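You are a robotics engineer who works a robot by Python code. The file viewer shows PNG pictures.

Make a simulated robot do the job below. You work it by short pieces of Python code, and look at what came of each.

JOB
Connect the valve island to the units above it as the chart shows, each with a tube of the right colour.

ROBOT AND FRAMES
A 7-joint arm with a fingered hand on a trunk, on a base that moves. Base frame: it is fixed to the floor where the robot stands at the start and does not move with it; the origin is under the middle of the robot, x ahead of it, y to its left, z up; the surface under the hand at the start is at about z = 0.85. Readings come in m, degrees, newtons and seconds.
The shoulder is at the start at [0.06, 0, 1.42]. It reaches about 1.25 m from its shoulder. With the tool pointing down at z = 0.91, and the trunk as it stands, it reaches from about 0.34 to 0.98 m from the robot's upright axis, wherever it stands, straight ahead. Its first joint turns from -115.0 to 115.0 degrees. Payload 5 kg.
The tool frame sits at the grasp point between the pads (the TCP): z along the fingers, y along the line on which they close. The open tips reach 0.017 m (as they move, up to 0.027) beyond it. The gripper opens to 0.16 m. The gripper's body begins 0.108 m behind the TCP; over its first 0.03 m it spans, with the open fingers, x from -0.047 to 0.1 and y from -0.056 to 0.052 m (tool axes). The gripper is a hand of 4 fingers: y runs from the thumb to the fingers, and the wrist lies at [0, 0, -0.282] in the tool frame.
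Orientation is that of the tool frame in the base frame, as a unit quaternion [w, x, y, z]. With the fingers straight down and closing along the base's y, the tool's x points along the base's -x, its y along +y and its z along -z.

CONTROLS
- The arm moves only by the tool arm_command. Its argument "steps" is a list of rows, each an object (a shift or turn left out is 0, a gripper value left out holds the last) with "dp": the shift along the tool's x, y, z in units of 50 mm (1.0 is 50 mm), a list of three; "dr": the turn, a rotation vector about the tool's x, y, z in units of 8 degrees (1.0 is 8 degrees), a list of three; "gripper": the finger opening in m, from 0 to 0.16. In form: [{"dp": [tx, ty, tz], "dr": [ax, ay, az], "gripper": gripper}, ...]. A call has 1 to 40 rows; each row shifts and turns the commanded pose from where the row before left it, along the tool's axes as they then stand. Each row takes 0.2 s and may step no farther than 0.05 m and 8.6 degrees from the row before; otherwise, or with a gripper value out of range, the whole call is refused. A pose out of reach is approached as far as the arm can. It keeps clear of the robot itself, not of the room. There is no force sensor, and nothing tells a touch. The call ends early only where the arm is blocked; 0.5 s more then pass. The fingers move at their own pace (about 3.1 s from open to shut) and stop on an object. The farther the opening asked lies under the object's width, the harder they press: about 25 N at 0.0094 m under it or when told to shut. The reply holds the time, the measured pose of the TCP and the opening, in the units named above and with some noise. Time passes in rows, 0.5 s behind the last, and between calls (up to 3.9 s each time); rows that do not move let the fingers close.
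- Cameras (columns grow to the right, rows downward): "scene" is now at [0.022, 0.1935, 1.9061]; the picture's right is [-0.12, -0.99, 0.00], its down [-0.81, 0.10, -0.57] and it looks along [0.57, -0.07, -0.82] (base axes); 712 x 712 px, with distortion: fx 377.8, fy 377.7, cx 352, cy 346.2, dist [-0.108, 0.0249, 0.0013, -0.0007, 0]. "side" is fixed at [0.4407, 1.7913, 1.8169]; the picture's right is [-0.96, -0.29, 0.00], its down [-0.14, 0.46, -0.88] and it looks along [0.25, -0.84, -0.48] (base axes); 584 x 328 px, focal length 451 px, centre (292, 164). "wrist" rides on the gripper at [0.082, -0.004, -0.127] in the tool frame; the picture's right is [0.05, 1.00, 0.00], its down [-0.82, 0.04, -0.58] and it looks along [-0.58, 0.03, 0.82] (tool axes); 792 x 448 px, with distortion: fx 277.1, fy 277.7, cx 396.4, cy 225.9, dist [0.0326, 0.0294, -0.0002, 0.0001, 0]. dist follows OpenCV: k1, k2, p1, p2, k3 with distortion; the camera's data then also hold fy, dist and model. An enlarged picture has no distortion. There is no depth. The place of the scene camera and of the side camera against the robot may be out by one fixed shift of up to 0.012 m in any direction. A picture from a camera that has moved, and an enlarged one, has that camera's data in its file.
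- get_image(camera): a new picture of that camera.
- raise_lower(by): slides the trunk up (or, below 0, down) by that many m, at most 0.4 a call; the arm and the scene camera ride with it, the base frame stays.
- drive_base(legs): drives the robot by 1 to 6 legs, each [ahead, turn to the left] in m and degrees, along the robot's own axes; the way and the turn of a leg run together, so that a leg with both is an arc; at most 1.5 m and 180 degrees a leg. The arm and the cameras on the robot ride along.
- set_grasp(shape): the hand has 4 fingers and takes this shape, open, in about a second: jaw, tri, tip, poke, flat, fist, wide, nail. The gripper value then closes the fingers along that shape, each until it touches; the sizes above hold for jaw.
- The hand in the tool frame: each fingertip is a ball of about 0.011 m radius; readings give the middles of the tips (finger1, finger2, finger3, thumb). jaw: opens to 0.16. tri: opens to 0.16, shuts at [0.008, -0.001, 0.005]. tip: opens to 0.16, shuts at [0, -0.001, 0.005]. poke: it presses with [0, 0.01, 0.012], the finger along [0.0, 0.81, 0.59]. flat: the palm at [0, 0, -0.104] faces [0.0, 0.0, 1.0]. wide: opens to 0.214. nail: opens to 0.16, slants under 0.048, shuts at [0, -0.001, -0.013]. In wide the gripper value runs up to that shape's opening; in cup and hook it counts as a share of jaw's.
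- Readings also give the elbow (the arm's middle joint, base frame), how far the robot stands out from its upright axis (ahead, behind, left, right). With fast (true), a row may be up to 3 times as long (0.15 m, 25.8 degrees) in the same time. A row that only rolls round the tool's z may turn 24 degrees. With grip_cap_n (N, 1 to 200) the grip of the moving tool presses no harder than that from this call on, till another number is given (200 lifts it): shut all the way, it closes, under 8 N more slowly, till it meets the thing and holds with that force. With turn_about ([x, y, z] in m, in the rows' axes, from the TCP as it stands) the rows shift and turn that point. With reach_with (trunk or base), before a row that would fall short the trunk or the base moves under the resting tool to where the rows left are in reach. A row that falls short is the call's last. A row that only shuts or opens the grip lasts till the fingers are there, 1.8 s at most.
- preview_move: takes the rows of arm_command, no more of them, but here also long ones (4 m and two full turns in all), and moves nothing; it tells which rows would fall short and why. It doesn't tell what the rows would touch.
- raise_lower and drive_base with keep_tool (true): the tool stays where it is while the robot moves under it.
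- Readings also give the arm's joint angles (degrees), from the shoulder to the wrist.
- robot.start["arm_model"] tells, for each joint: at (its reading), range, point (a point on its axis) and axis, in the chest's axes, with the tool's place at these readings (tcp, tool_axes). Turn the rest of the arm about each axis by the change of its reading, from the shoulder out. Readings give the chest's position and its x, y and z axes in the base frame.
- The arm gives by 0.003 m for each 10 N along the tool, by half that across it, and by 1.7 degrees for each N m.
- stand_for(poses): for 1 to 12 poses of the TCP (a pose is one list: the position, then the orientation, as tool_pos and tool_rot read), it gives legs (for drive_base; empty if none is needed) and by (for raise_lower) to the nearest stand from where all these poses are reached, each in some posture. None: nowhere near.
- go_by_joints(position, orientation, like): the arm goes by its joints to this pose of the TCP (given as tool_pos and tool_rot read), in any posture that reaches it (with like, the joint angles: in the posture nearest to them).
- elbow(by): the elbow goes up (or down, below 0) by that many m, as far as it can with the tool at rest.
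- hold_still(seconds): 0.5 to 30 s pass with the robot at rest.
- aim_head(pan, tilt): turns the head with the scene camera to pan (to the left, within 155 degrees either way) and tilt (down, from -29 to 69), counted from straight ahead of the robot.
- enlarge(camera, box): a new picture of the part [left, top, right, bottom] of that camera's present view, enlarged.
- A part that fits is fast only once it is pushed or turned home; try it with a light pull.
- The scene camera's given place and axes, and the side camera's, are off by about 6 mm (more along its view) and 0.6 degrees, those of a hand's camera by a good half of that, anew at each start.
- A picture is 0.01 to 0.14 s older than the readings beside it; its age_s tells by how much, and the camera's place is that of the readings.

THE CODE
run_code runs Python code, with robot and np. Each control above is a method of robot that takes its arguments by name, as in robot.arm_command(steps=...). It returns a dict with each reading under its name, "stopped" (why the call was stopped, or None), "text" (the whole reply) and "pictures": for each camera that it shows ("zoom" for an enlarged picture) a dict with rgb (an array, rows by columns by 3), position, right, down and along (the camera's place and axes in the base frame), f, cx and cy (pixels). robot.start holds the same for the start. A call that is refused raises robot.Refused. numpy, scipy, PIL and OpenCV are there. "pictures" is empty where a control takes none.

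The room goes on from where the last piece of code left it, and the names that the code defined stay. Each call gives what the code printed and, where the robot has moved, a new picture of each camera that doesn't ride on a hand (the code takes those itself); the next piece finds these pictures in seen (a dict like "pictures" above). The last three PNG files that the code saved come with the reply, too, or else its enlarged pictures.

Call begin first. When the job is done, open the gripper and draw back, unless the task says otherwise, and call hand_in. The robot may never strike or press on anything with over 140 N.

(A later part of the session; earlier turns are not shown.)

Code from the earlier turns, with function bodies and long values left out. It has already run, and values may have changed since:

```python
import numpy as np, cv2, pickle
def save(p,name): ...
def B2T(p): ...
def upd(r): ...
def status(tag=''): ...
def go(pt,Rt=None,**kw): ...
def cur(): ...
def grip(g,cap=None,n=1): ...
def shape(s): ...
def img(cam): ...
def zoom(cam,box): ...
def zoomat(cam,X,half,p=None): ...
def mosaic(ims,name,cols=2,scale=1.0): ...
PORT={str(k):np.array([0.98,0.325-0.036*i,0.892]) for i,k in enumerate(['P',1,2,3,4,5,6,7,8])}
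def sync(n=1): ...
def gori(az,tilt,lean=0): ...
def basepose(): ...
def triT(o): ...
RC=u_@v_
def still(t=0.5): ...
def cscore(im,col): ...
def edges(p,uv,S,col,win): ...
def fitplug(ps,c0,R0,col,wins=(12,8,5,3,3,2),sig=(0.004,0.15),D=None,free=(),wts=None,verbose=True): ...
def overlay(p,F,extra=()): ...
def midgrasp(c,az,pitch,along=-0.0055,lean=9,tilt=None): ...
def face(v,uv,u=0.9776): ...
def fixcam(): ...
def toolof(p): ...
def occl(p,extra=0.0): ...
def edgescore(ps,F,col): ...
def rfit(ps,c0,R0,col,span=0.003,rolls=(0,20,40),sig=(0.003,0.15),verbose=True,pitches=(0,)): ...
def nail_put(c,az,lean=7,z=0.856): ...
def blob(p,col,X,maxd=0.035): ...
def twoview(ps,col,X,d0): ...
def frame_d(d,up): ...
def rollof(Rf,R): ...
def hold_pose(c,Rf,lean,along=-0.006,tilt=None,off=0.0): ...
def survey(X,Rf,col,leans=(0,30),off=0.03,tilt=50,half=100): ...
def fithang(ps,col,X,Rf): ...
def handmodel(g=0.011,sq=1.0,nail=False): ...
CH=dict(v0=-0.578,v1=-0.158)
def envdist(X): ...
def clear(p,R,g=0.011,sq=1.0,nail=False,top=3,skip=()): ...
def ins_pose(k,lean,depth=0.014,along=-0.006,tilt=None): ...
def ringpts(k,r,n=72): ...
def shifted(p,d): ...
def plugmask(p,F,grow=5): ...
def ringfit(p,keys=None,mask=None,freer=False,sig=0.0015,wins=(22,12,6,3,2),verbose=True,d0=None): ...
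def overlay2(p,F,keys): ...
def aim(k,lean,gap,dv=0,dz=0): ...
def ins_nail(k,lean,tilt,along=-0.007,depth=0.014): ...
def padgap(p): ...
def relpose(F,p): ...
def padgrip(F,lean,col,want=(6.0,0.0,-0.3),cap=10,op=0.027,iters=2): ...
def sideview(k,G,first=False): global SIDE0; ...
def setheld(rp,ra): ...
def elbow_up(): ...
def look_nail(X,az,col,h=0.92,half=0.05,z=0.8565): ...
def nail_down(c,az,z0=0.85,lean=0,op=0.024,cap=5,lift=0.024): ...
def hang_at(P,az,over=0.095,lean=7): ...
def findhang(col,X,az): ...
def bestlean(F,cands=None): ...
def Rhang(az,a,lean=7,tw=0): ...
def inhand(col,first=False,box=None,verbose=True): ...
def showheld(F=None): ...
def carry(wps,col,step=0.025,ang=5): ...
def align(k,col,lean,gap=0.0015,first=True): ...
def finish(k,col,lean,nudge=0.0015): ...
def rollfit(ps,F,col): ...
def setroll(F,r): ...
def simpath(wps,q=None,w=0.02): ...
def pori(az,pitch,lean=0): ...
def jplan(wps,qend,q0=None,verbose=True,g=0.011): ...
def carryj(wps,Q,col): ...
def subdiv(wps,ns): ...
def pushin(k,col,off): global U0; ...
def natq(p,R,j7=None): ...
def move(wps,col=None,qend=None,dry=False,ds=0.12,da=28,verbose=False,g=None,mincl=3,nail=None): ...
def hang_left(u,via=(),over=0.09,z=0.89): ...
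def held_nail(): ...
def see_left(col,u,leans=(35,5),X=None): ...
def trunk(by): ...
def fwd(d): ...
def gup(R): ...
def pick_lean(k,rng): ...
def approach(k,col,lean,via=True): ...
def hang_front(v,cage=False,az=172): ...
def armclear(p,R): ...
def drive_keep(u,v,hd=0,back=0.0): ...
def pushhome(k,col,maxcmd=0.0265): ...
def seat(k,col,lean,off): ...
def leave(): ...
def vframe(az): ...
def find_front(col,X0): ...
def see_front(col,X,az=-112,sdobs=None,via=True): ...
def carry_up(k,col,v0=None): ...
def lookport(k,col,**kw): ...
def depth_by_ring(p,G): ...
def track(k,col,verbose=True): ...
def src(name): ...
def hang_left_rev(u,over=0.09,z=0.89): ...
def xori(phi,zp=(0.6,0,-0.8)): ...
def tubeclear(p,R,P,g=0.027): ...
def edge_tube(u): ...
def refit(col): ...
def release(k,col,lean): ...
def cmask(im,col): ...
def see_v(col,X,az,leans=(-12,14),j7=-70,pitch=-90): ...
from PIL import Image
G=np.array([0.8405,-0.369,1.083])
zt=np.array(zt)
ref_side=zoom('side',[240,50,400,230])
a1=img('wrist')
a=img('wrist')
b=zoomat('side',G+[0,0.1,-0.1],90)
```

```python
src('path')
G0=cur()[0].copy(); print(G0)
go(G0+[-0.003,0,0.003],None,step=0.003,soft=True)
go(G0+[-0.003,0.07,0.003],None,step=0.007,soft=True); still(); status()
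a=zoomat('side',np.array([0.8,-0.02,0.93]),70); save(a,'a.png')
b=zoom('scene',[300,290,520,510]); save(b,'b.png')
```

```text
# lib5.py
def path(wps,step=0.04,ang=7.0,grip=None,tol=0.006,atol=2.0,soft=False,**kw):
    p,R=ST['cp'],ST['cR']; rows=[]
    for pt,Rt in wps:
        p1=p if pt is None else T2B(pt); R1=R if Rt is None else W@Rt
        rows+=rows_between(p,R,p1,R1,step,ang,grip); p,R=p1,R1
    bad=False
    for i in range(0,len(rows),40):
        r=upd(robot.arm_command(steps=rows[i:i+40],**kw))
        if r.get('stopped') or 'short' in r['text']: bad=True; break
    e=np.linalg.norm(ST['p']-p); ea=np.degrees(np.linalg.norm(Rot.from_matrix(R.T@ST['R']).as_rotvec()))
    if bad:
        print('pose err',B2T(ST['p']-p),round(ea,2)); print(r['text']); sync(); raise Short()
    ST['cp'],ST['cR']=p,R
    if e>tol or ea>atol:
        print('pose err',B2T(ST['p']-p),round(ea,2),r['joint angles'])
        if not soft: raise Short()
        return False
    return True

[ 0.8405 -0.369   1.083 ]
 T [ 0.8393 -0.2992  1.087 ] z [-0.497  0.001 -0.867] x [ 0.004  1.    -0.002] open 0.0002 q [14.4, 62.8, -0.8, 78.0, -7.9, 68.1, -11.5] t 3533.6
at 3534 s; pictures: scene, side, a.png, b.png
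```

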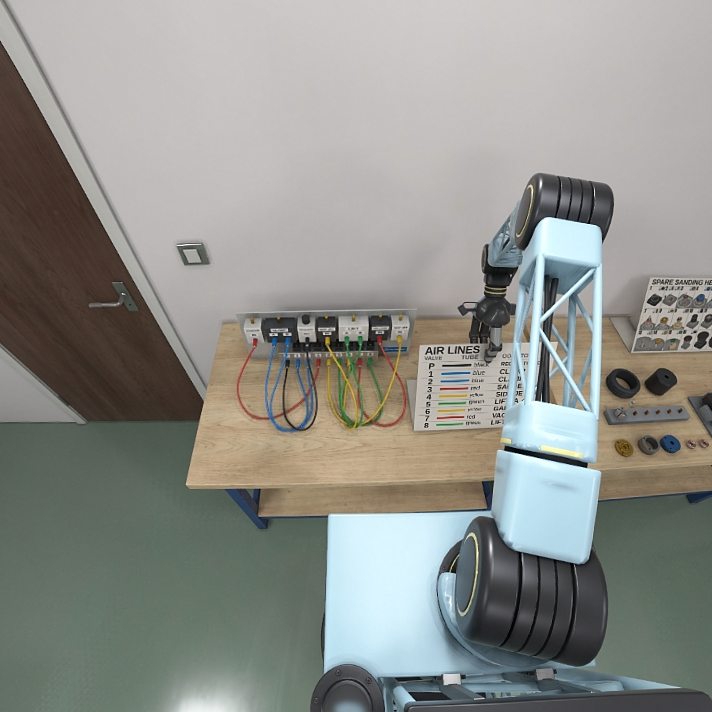

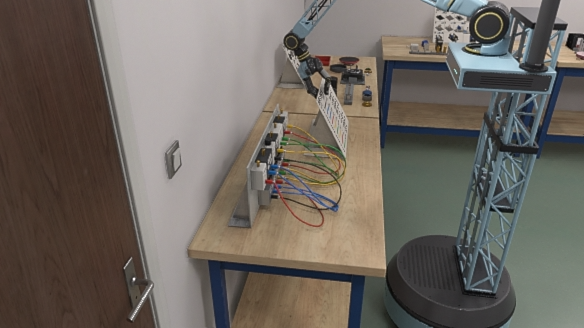

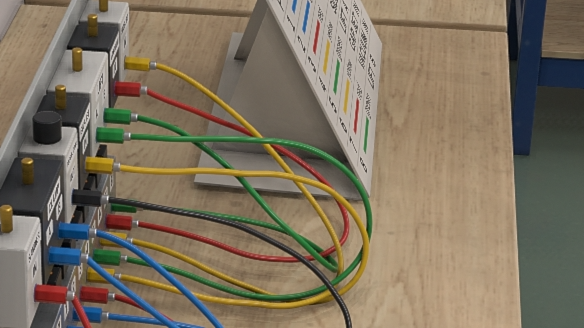

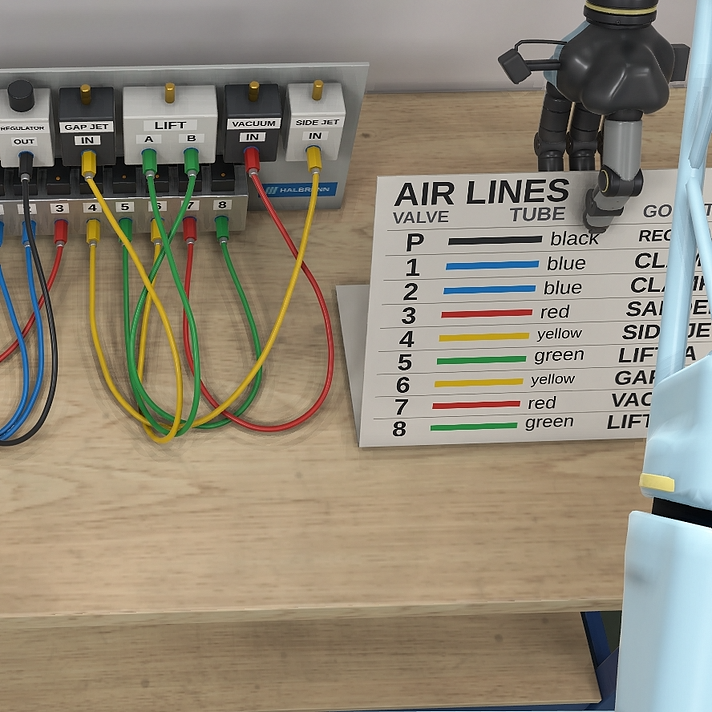

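```python
go([0.8255,-0.25,1.086],None,step=0.005,soft=True); still(); status()
a=zoomat('side',np.array([0.8,0.02,0.93]),70); save(a,'a.png')
b=zoom('scene',[290,290,490,490]); save(b,'b.png')
```

```text
T [ 0.8267 -0.2505  1.0859] z [-0.497  0.001 -0.867] x [ 0.004  1.    -0.002] open 0.0002 q [11.5, 61.0, -0.1, 82.8, -7.0, 65.5, -8.5] t 3537.1
at 3537 s; pictures: scene, side, a.png, b.png
```

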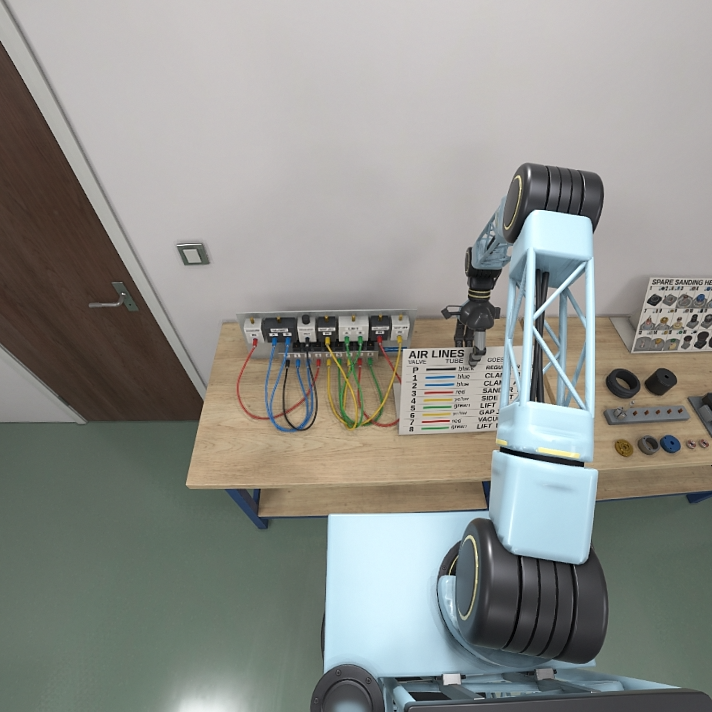

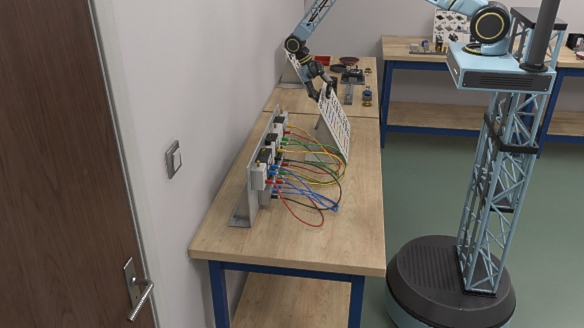

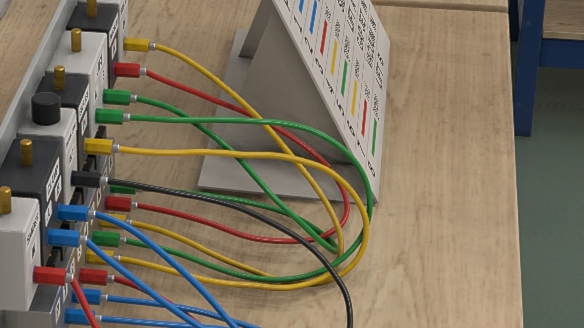

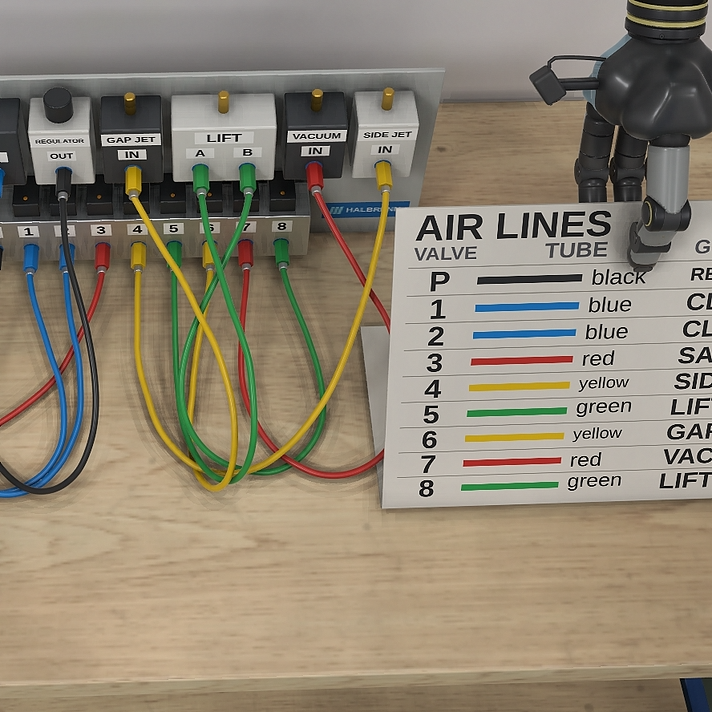

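```python
go([0.8225,-0.20,1.0845],None,step=0.004,soft=True); still(); status()
a=zoomat('side',np.array([0.8,0.04,0.92]),60); save(a,'a.png')
b=zoom('scene',[290,290,490,490]); save(b,'b.png')
```

```text
T [ 0.8236 -0.1995  1.0842] z [-0.499  0.002 -0.867] x [ 0.004  1.    -0.   ] open 0.0002 q [8.4, 60.2, 0.7, 85.2, -5.9, 64.3, -5.4] t 3540.5
at 3541 s; pictures: scene, side, a.png, b.png
```

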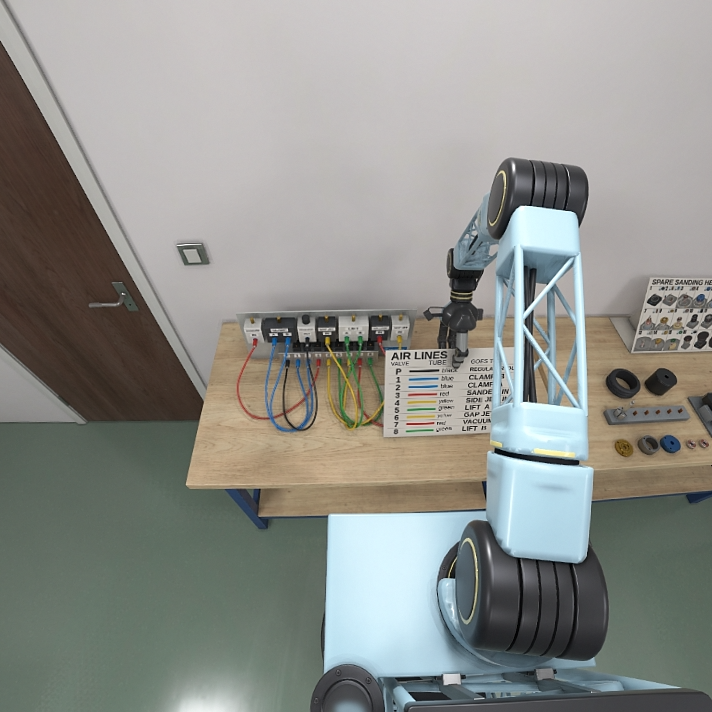

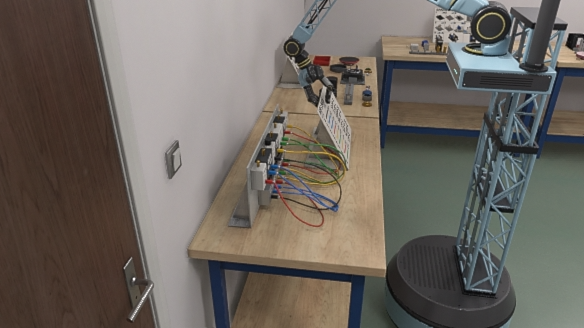

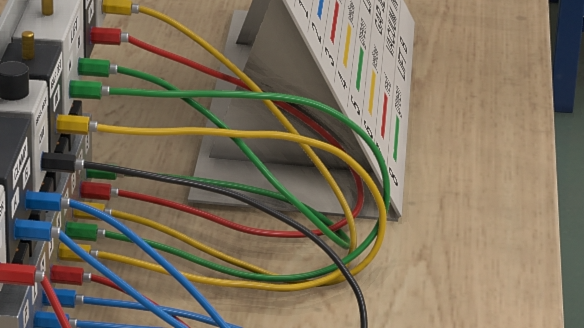

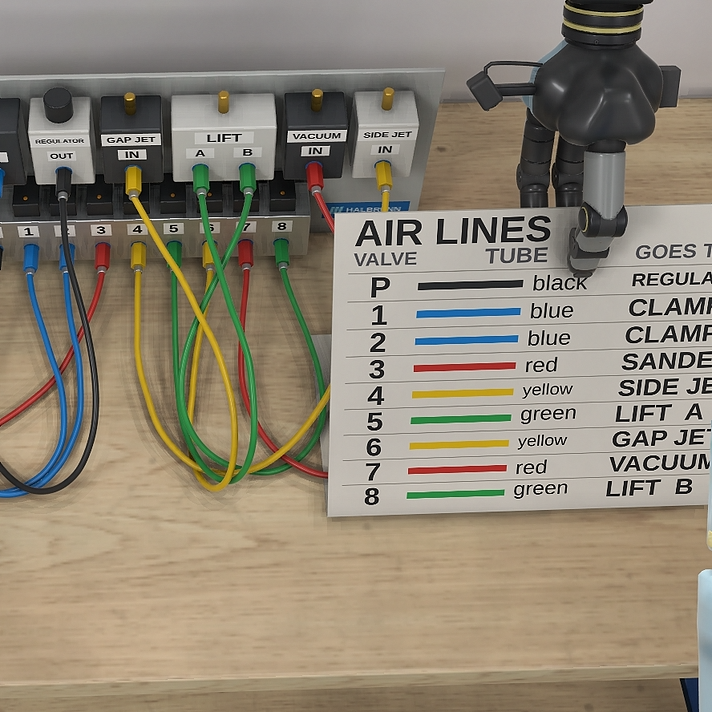

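```python
go([0.8215,-0.16,1.0835],None,step=0.003,soft=True); still(); status()
a=zoomat('side',np.array([0.8,0.06,0.92]),60); save(a,'a.png')
b=zoom('scene',[290,290,490,490]); save(b,'b.png')
```

```text
T [ 0.8228 -0.1593  1.084 ] z [-0.499 -0.001 -0.867] x [ 0.001  1.    -0.002] open 0.0002 q [5.8, 59.8, 1.5, 86.4, -4.9, 63.7, -2.8] t 3544.2
at 3544 s; pictures: scene, side, a.png, b.png
```

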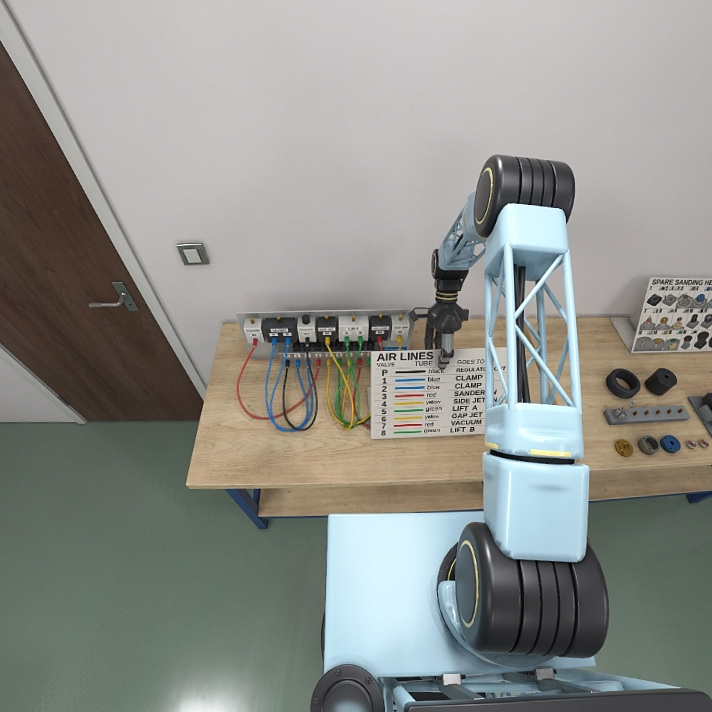

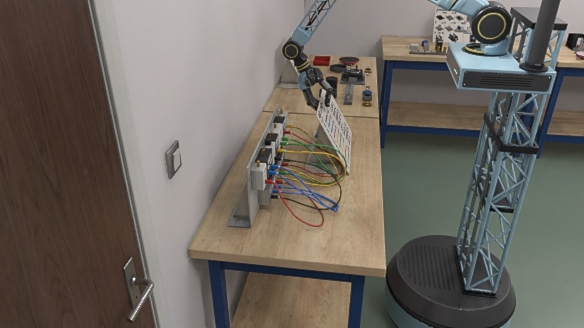

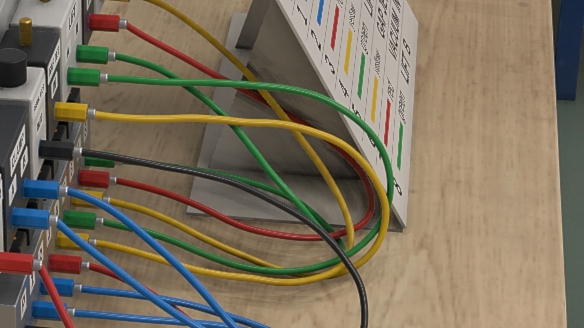

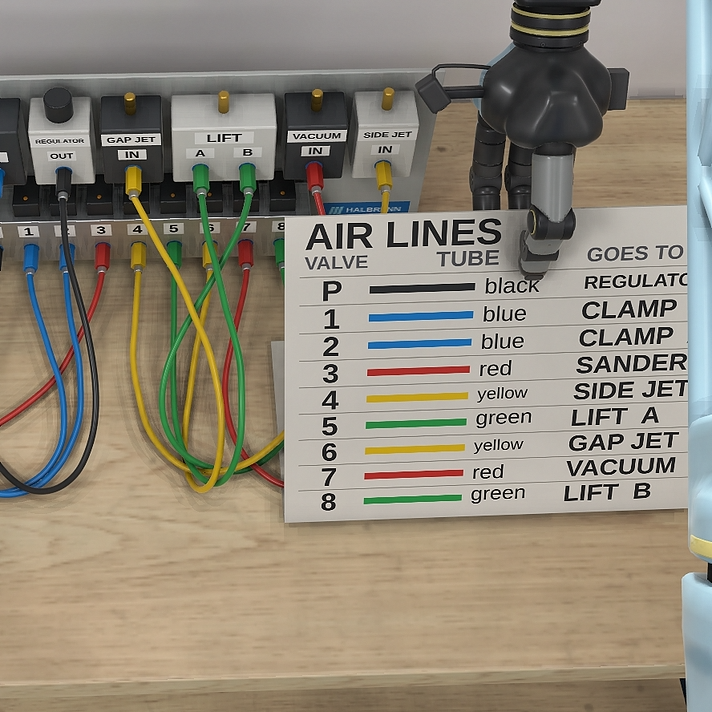

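```python
go([0.8225,-0.135,1.083],None,step=0.0025,soft=True); still(); status()
a=zoomat('side',np.array([0.8,0.06,0.93]),65); save(a,'a.png')
b=zoom('scene',[290,290,490,490]); save(b,'b.png'); save(img('wrist'),'c.png')
```

```text
T [ 0.8247 -0.1333  1.0832] z [-0.499 -0.001 -0.867] x [ 0.001  1.    -0.002] open 0.0002 q [4.2, 59.7, 2.0, 86.6, -4.3, 63.6, -1.3] t 3547.2
at 3547 s; pictures: scene, side, a.png, b.png, c.png
```

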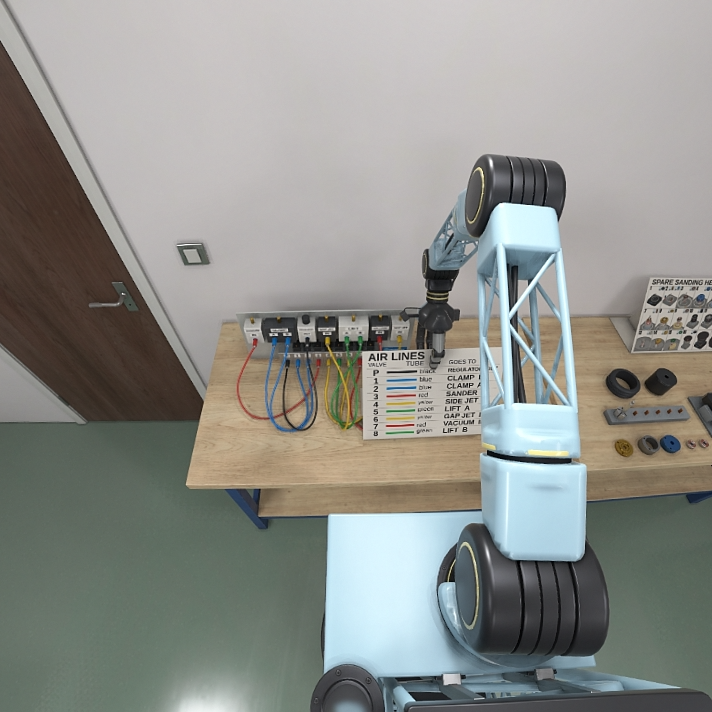

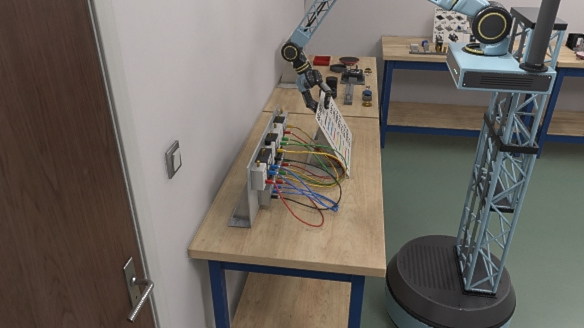

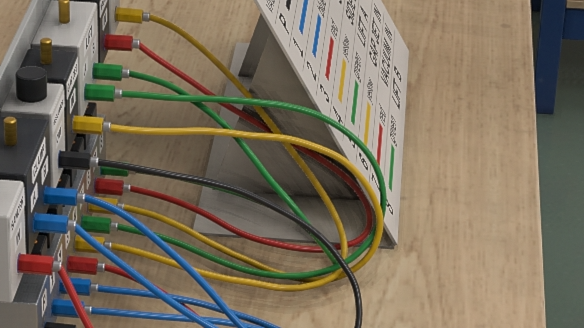

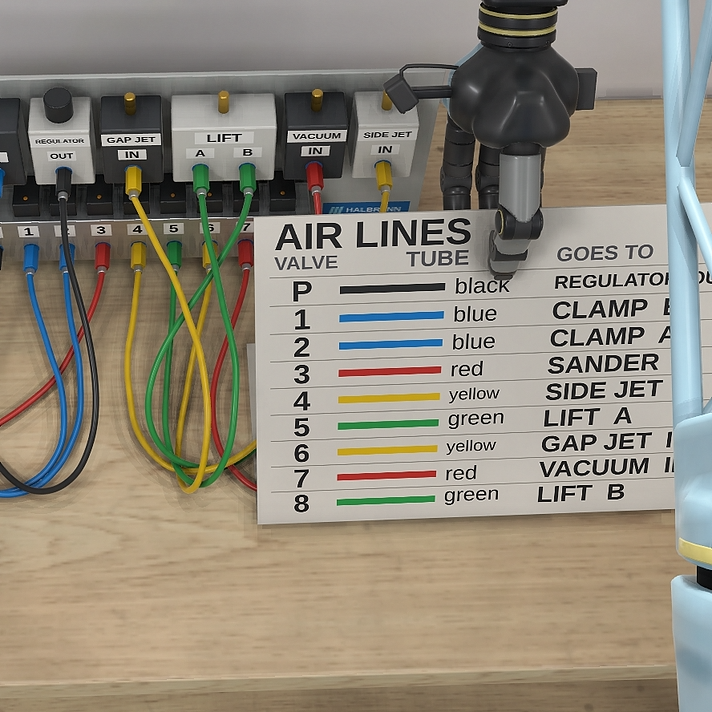

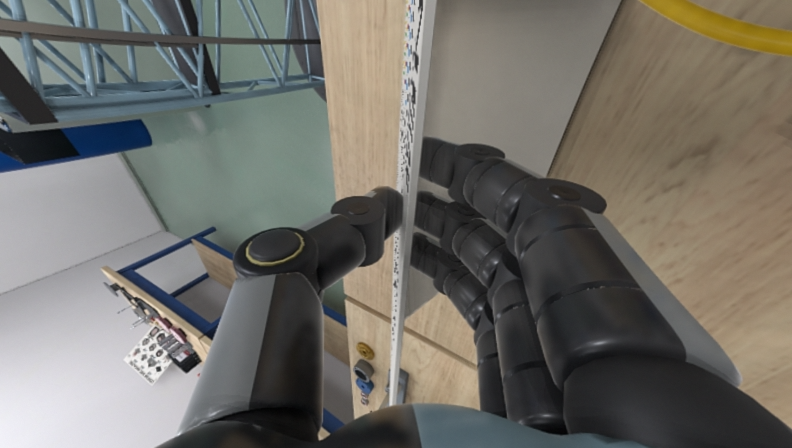

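```python
go([0.8265,-0.109,1.083],None,step=0.0025,soft=True); still(); status()
a=zoomat('side',np.array([0.8,0.06,0.95]),75); save(a,'a.png')
b=zoom('scene',[290,290,490,490]); save(b,'b.png')
n=img('side')['rgb']; s0=robot.start['pictures']['side']['rgb']
box=(slice(75,195),slice(285,375))
up=lambda x: np.array(Image.fromarray(x[box]).resize((540,720),Image.LANCZOS))
Image.fromarray(np.hstack([up(s0),up(n)])).save('c.png')
```

```text
T [ 0.8274 -0.1077  1.0824] z [-0.499 -0.001 -0.867] x [ 0.001  1.    -0.002] open 0.0002 q [2.5, 59.9, 2.5, 86.3, -3.7, 63.8, 0.3] t 3550.2
at 3550 s; pictures: scene, side, a.png, b.png, c.png
```

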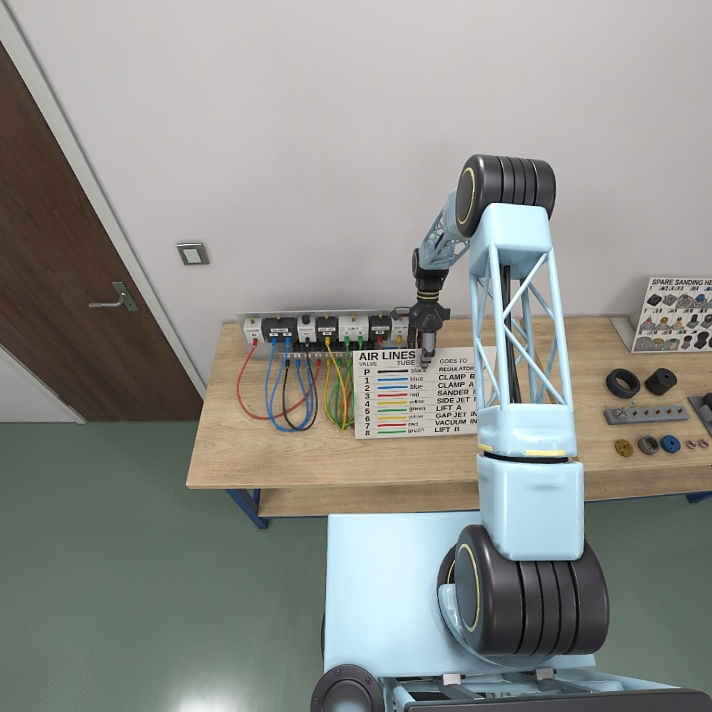

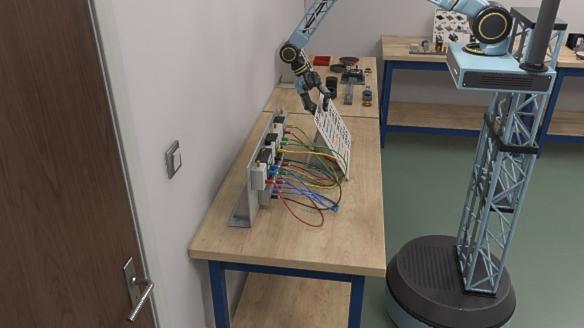

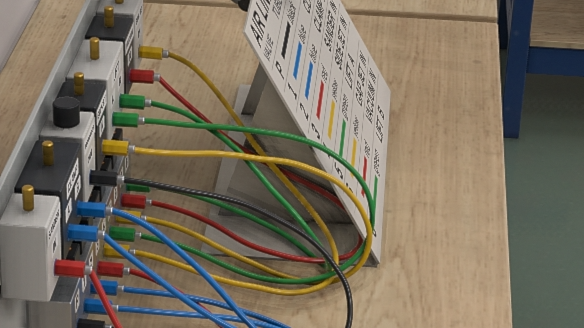

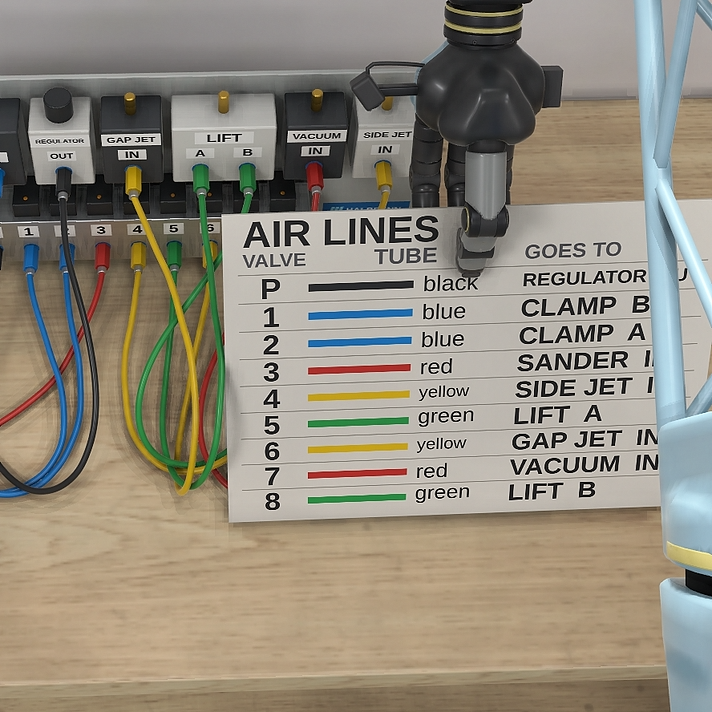

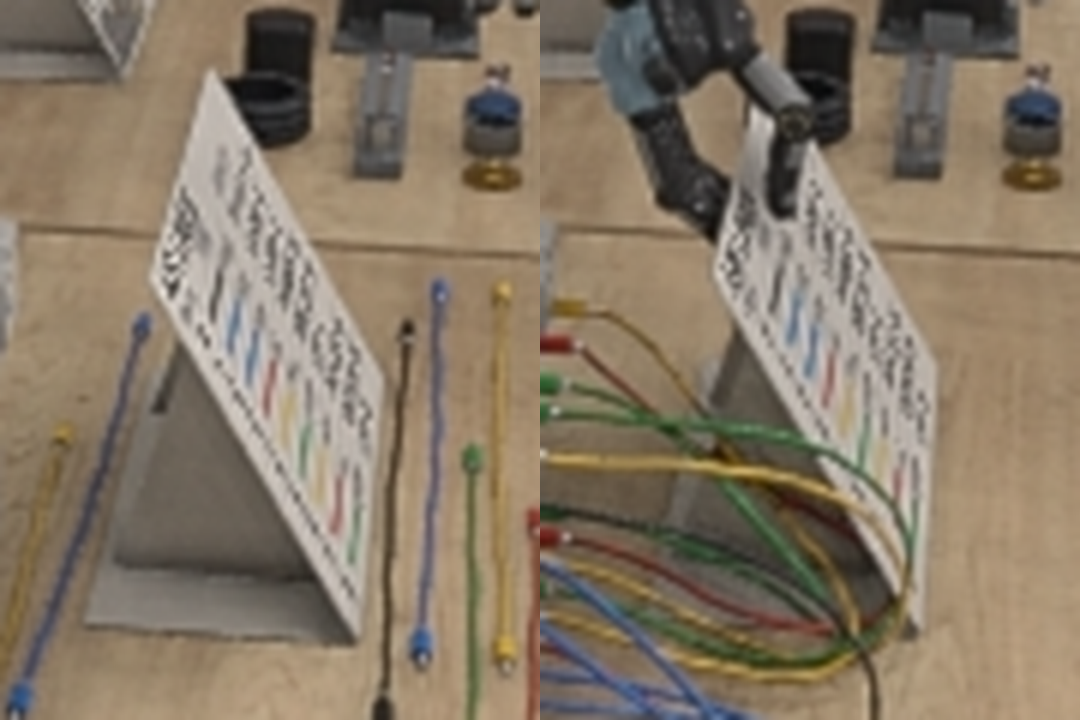

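```python
grip(0.008,cap=10); grip(0.04); still(); a1=img('wrist')
p=cur()[0]; go(p-0.06*zt,None,step=0.01); go(p-0.12*zt,None,step=0.02); still(); status()
CH['v0']=-0.318; CH['v1']=0.102
a=img('wrist'); mosaic([a1['rgb'],a['rgb']],'a.png',cols=1)
n=img('side')['rgb']
Image.fromarray(np.hstack([up(s0),up(n)])).save('c.png')
b=zoomat('side',np.array([0.8,0.06,0.93]),65); save(b,'b.png')
```

```text
T [ 0.8886 -0.1074  1.1863] z [-0.5    0.    -0.866] x [ 0.003  1.    -0.001] open 0.0405 q [2.2, 56.5, 2.7, 76.3, -3.2, 77.2, -0.1] t 3556.2
at 3556 s; pictures: scene, side, a.png, c.png, b.png
```

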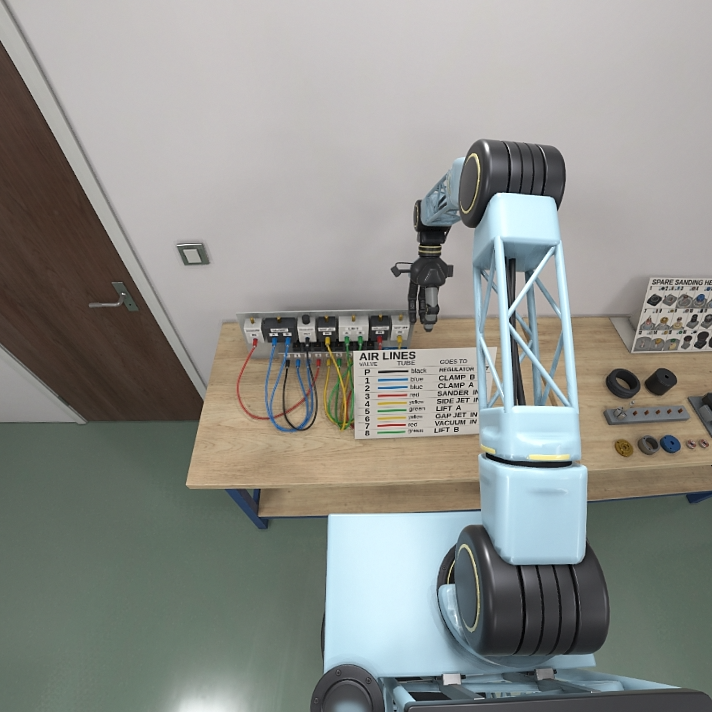

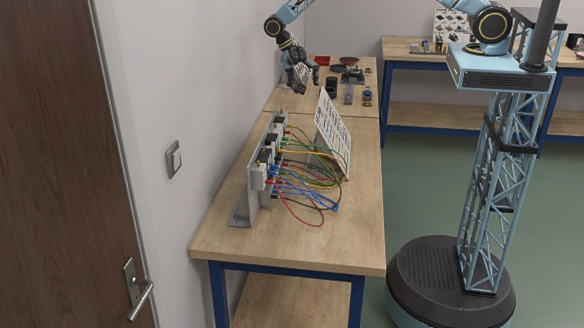

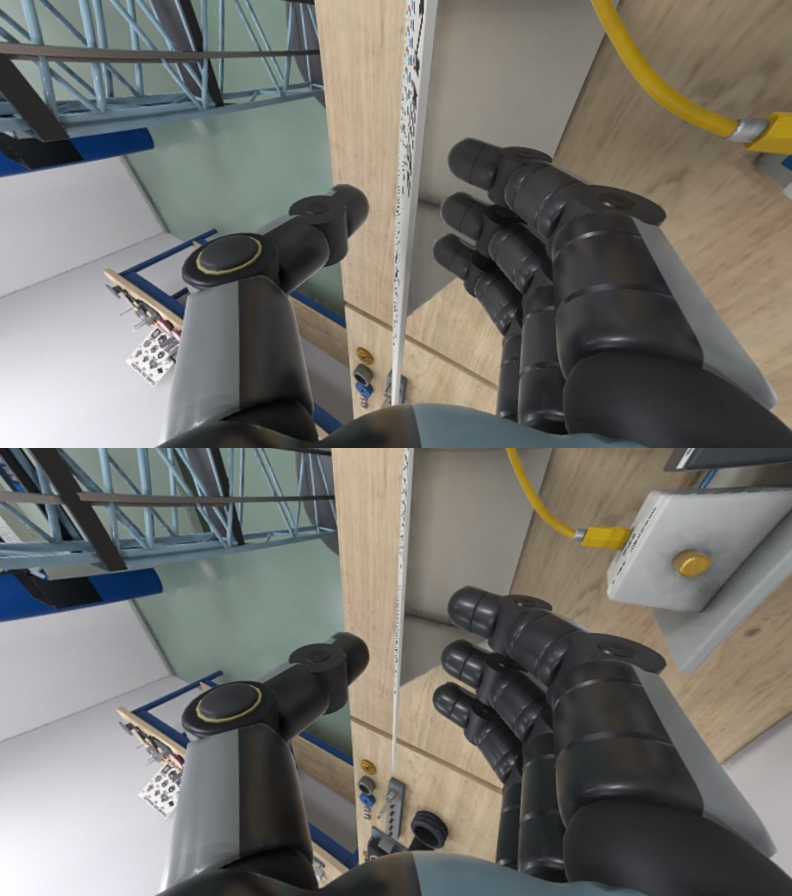

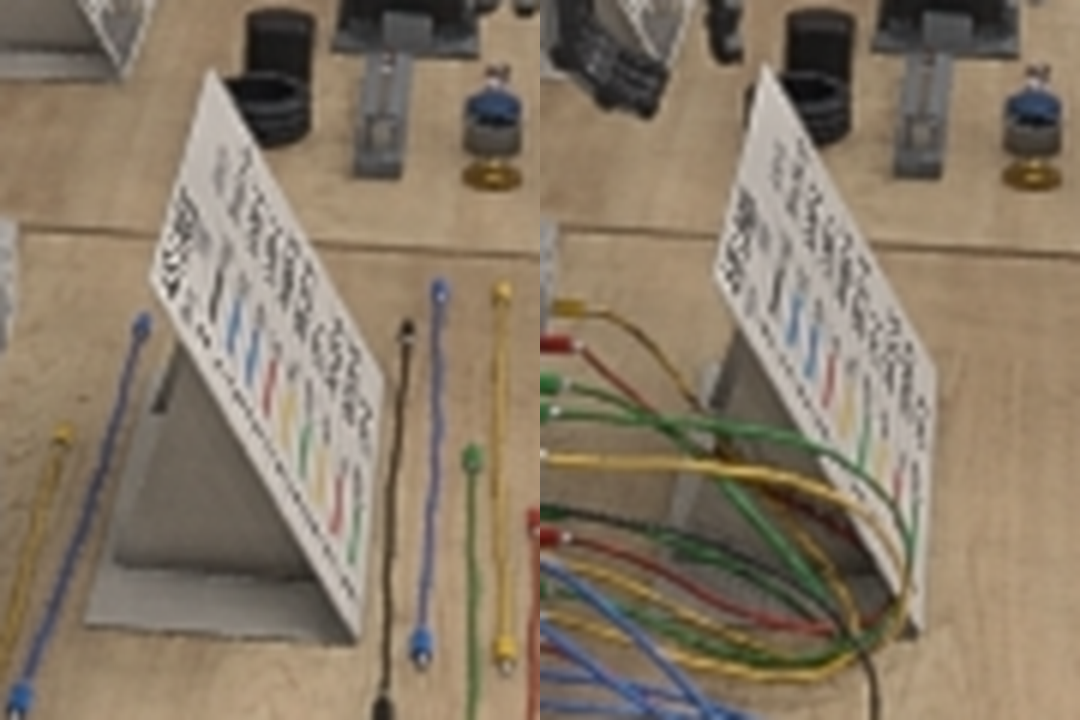

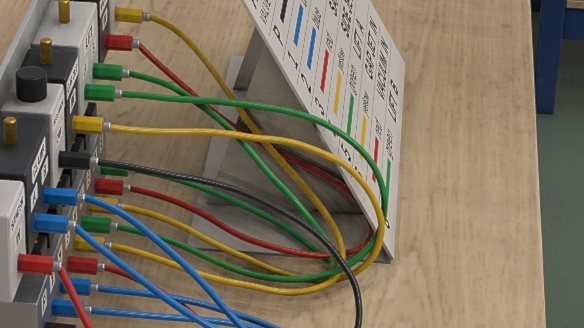

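```python
ps=img('side')
def hit(p,px,z):
    d=np.array(p['along'])+np.array(p['right'])*(px[0]-p['cx'])/p['f']+np.array(p['down'])*(px[1]-p['cy'])/p['f']
    o=np.array(p['position']); X=o+d*(z-o[2])/d[2]; return B2T(X)
c=lambda x,y:(285+x/6,75+y/6)
for nme,a_,b_,z in [('top left',(150,275),(175,272),1.113),('top right',(212,68),(226,63),1.113),('foot left',(358,643),(380,637),0.85),('foot right',(385,385),(395,375),0.85)]:
    A=hit(ps,c(*a_),z); B=hit(ps,c(*b_),z); print(nme,A.round(3),B.round(3),'shift',((B-A)*1000).round(0))
ims=[]
for ks in [['SAN','CA','CB'],['REG','GAP'],['LA','LB'],['VAC','SIDE'],['P','1','2'],['3','4','5'],['6','7','8']]:
    X=np.mean([PORT[k] for k in ks],0)+[-0.012,0,0]
    ims.append(zoomat('side',X,24,ps)['rgb'])
mosaic(ims[:4],'a.png',cols=2); mosaic(ims[4:],'b.png',cols=2)
```

```text
top left [0.866 0.093 1.113] [0.85  0.085 1.113] shift [-16.  -7.   0.]
top right [ 0.863 -0.317  1.113] [ 0.854 -0.33   1.113] shift [-10. -13.   0.]
foot left [0.716 0.099 0.85 ] [0.701 0.089 0.85 ] shift [-15. -10.   0.]
foot right [ 0.713 -0.314  0.85 ] [ 0.705 -0.335  0.85 ] shift [ -7. -20.   0.]
at 3556 s; pictures: a.png, b.png
```

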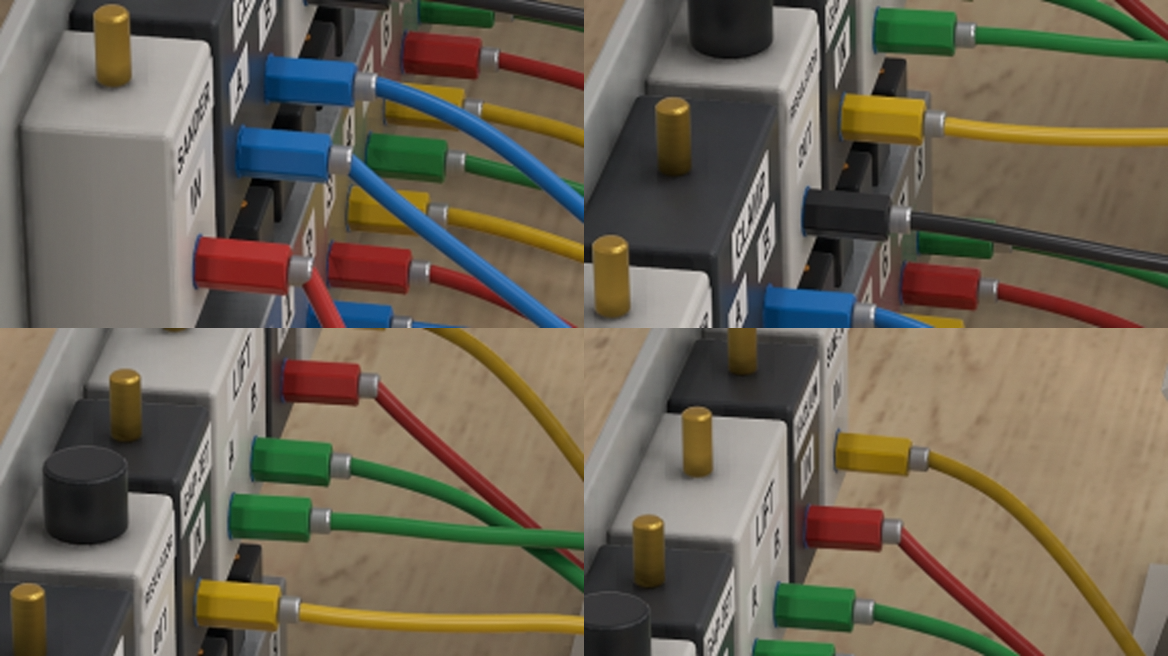

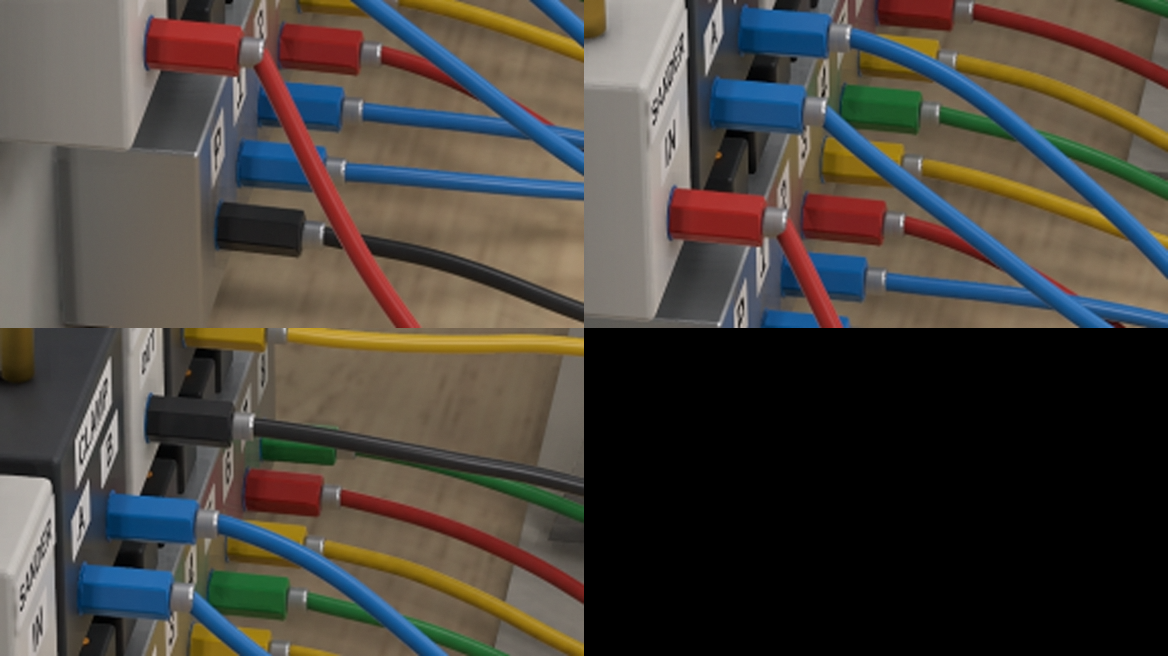

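```python
move([([0.86,-0.13,1.27],RC),([0.68,-0.25,1.33],gori(0,20,0))]); grip(0.16); 
upd(robot.drive_base(legs=[[-0.15,0.0]])); sync()
upd(robot.hold_still(seconds=5)); status()
p=img('scene')
a=zoomat('scene',np.array([0.82,0.29,0.90]),62,p); save(a,'a.png')
b=zoomat('side',np.array([0.78,0.29,0.89]),38); save(b,'b.png')
c_=zoomat('side',np.array([0.85,0.18,0.94]),95); save(c_,'c.png')
```

```text
move: 5 legs, end q [ 26.   8.   2. 139.  30.  16.  37.] least clearance (48.4, 'brass', 'f1') dev 0.004
 T [ 0.5304 -0.2448  1.3306] z [ 0.345  0.002 -0.938] x [0.938 0.008 0.345] open 0.1601 q [24.2, 8.3, -0.1, 138.9, 31.3, 16.9, 35.1] t 3573.3
at 3573 s; pictures: scene, side, a.png, b.png, c.png
```

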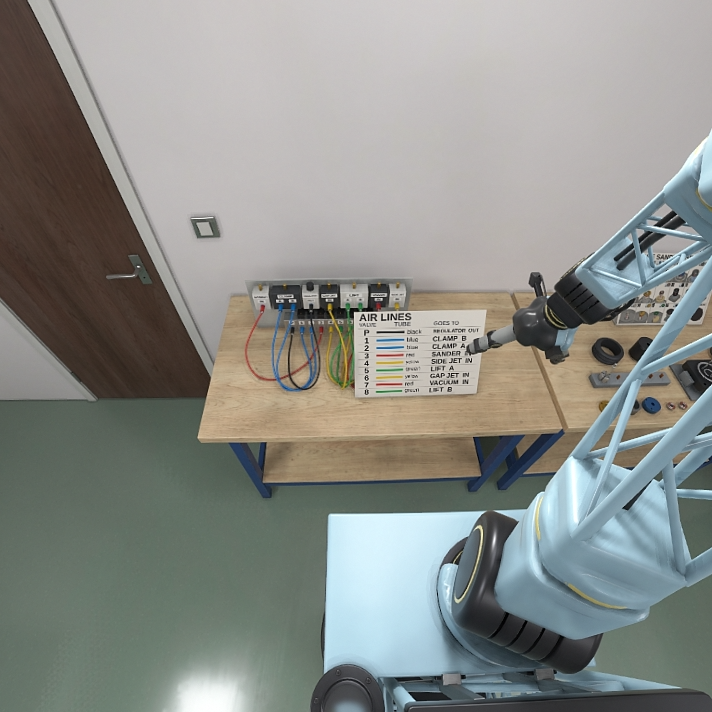

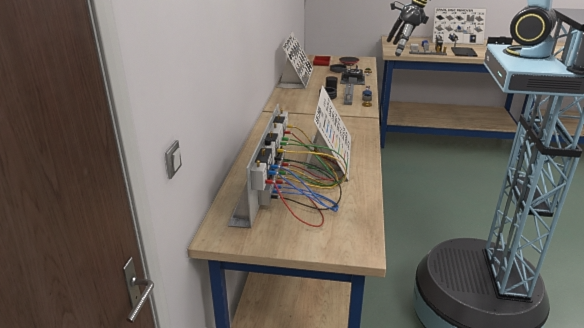

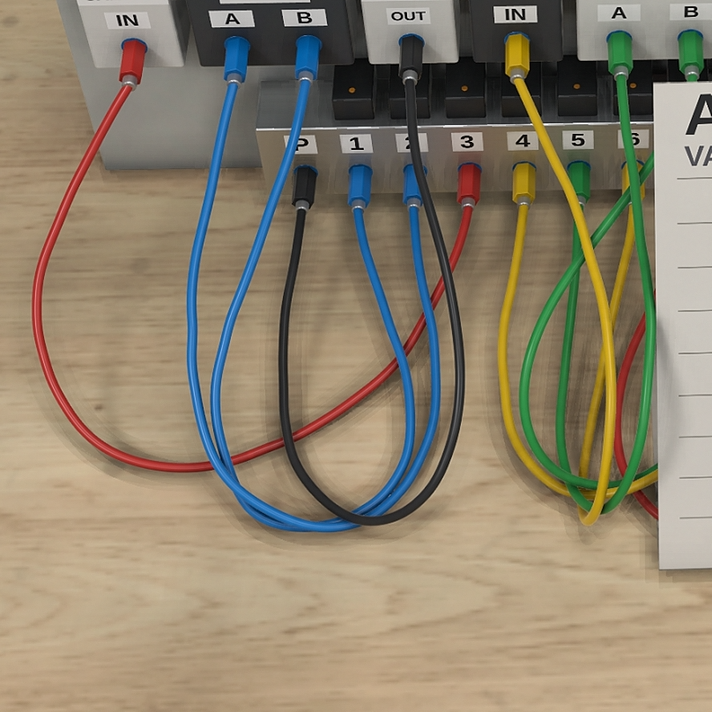

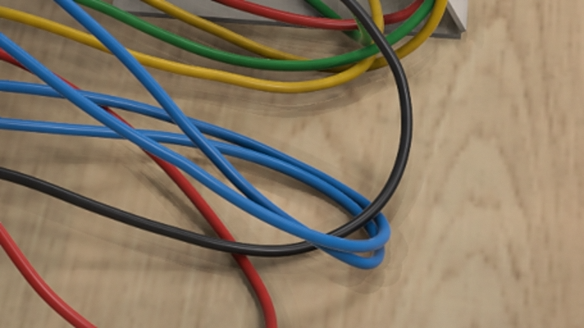

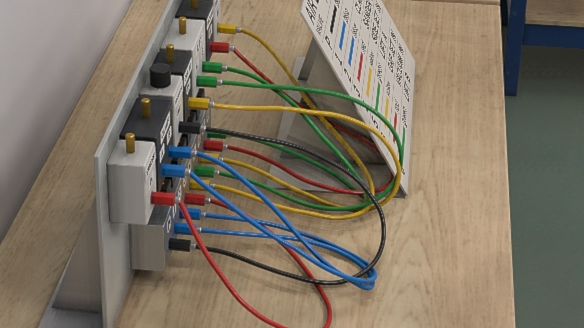

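Request:
hand_in()

```text
Handed in.
```

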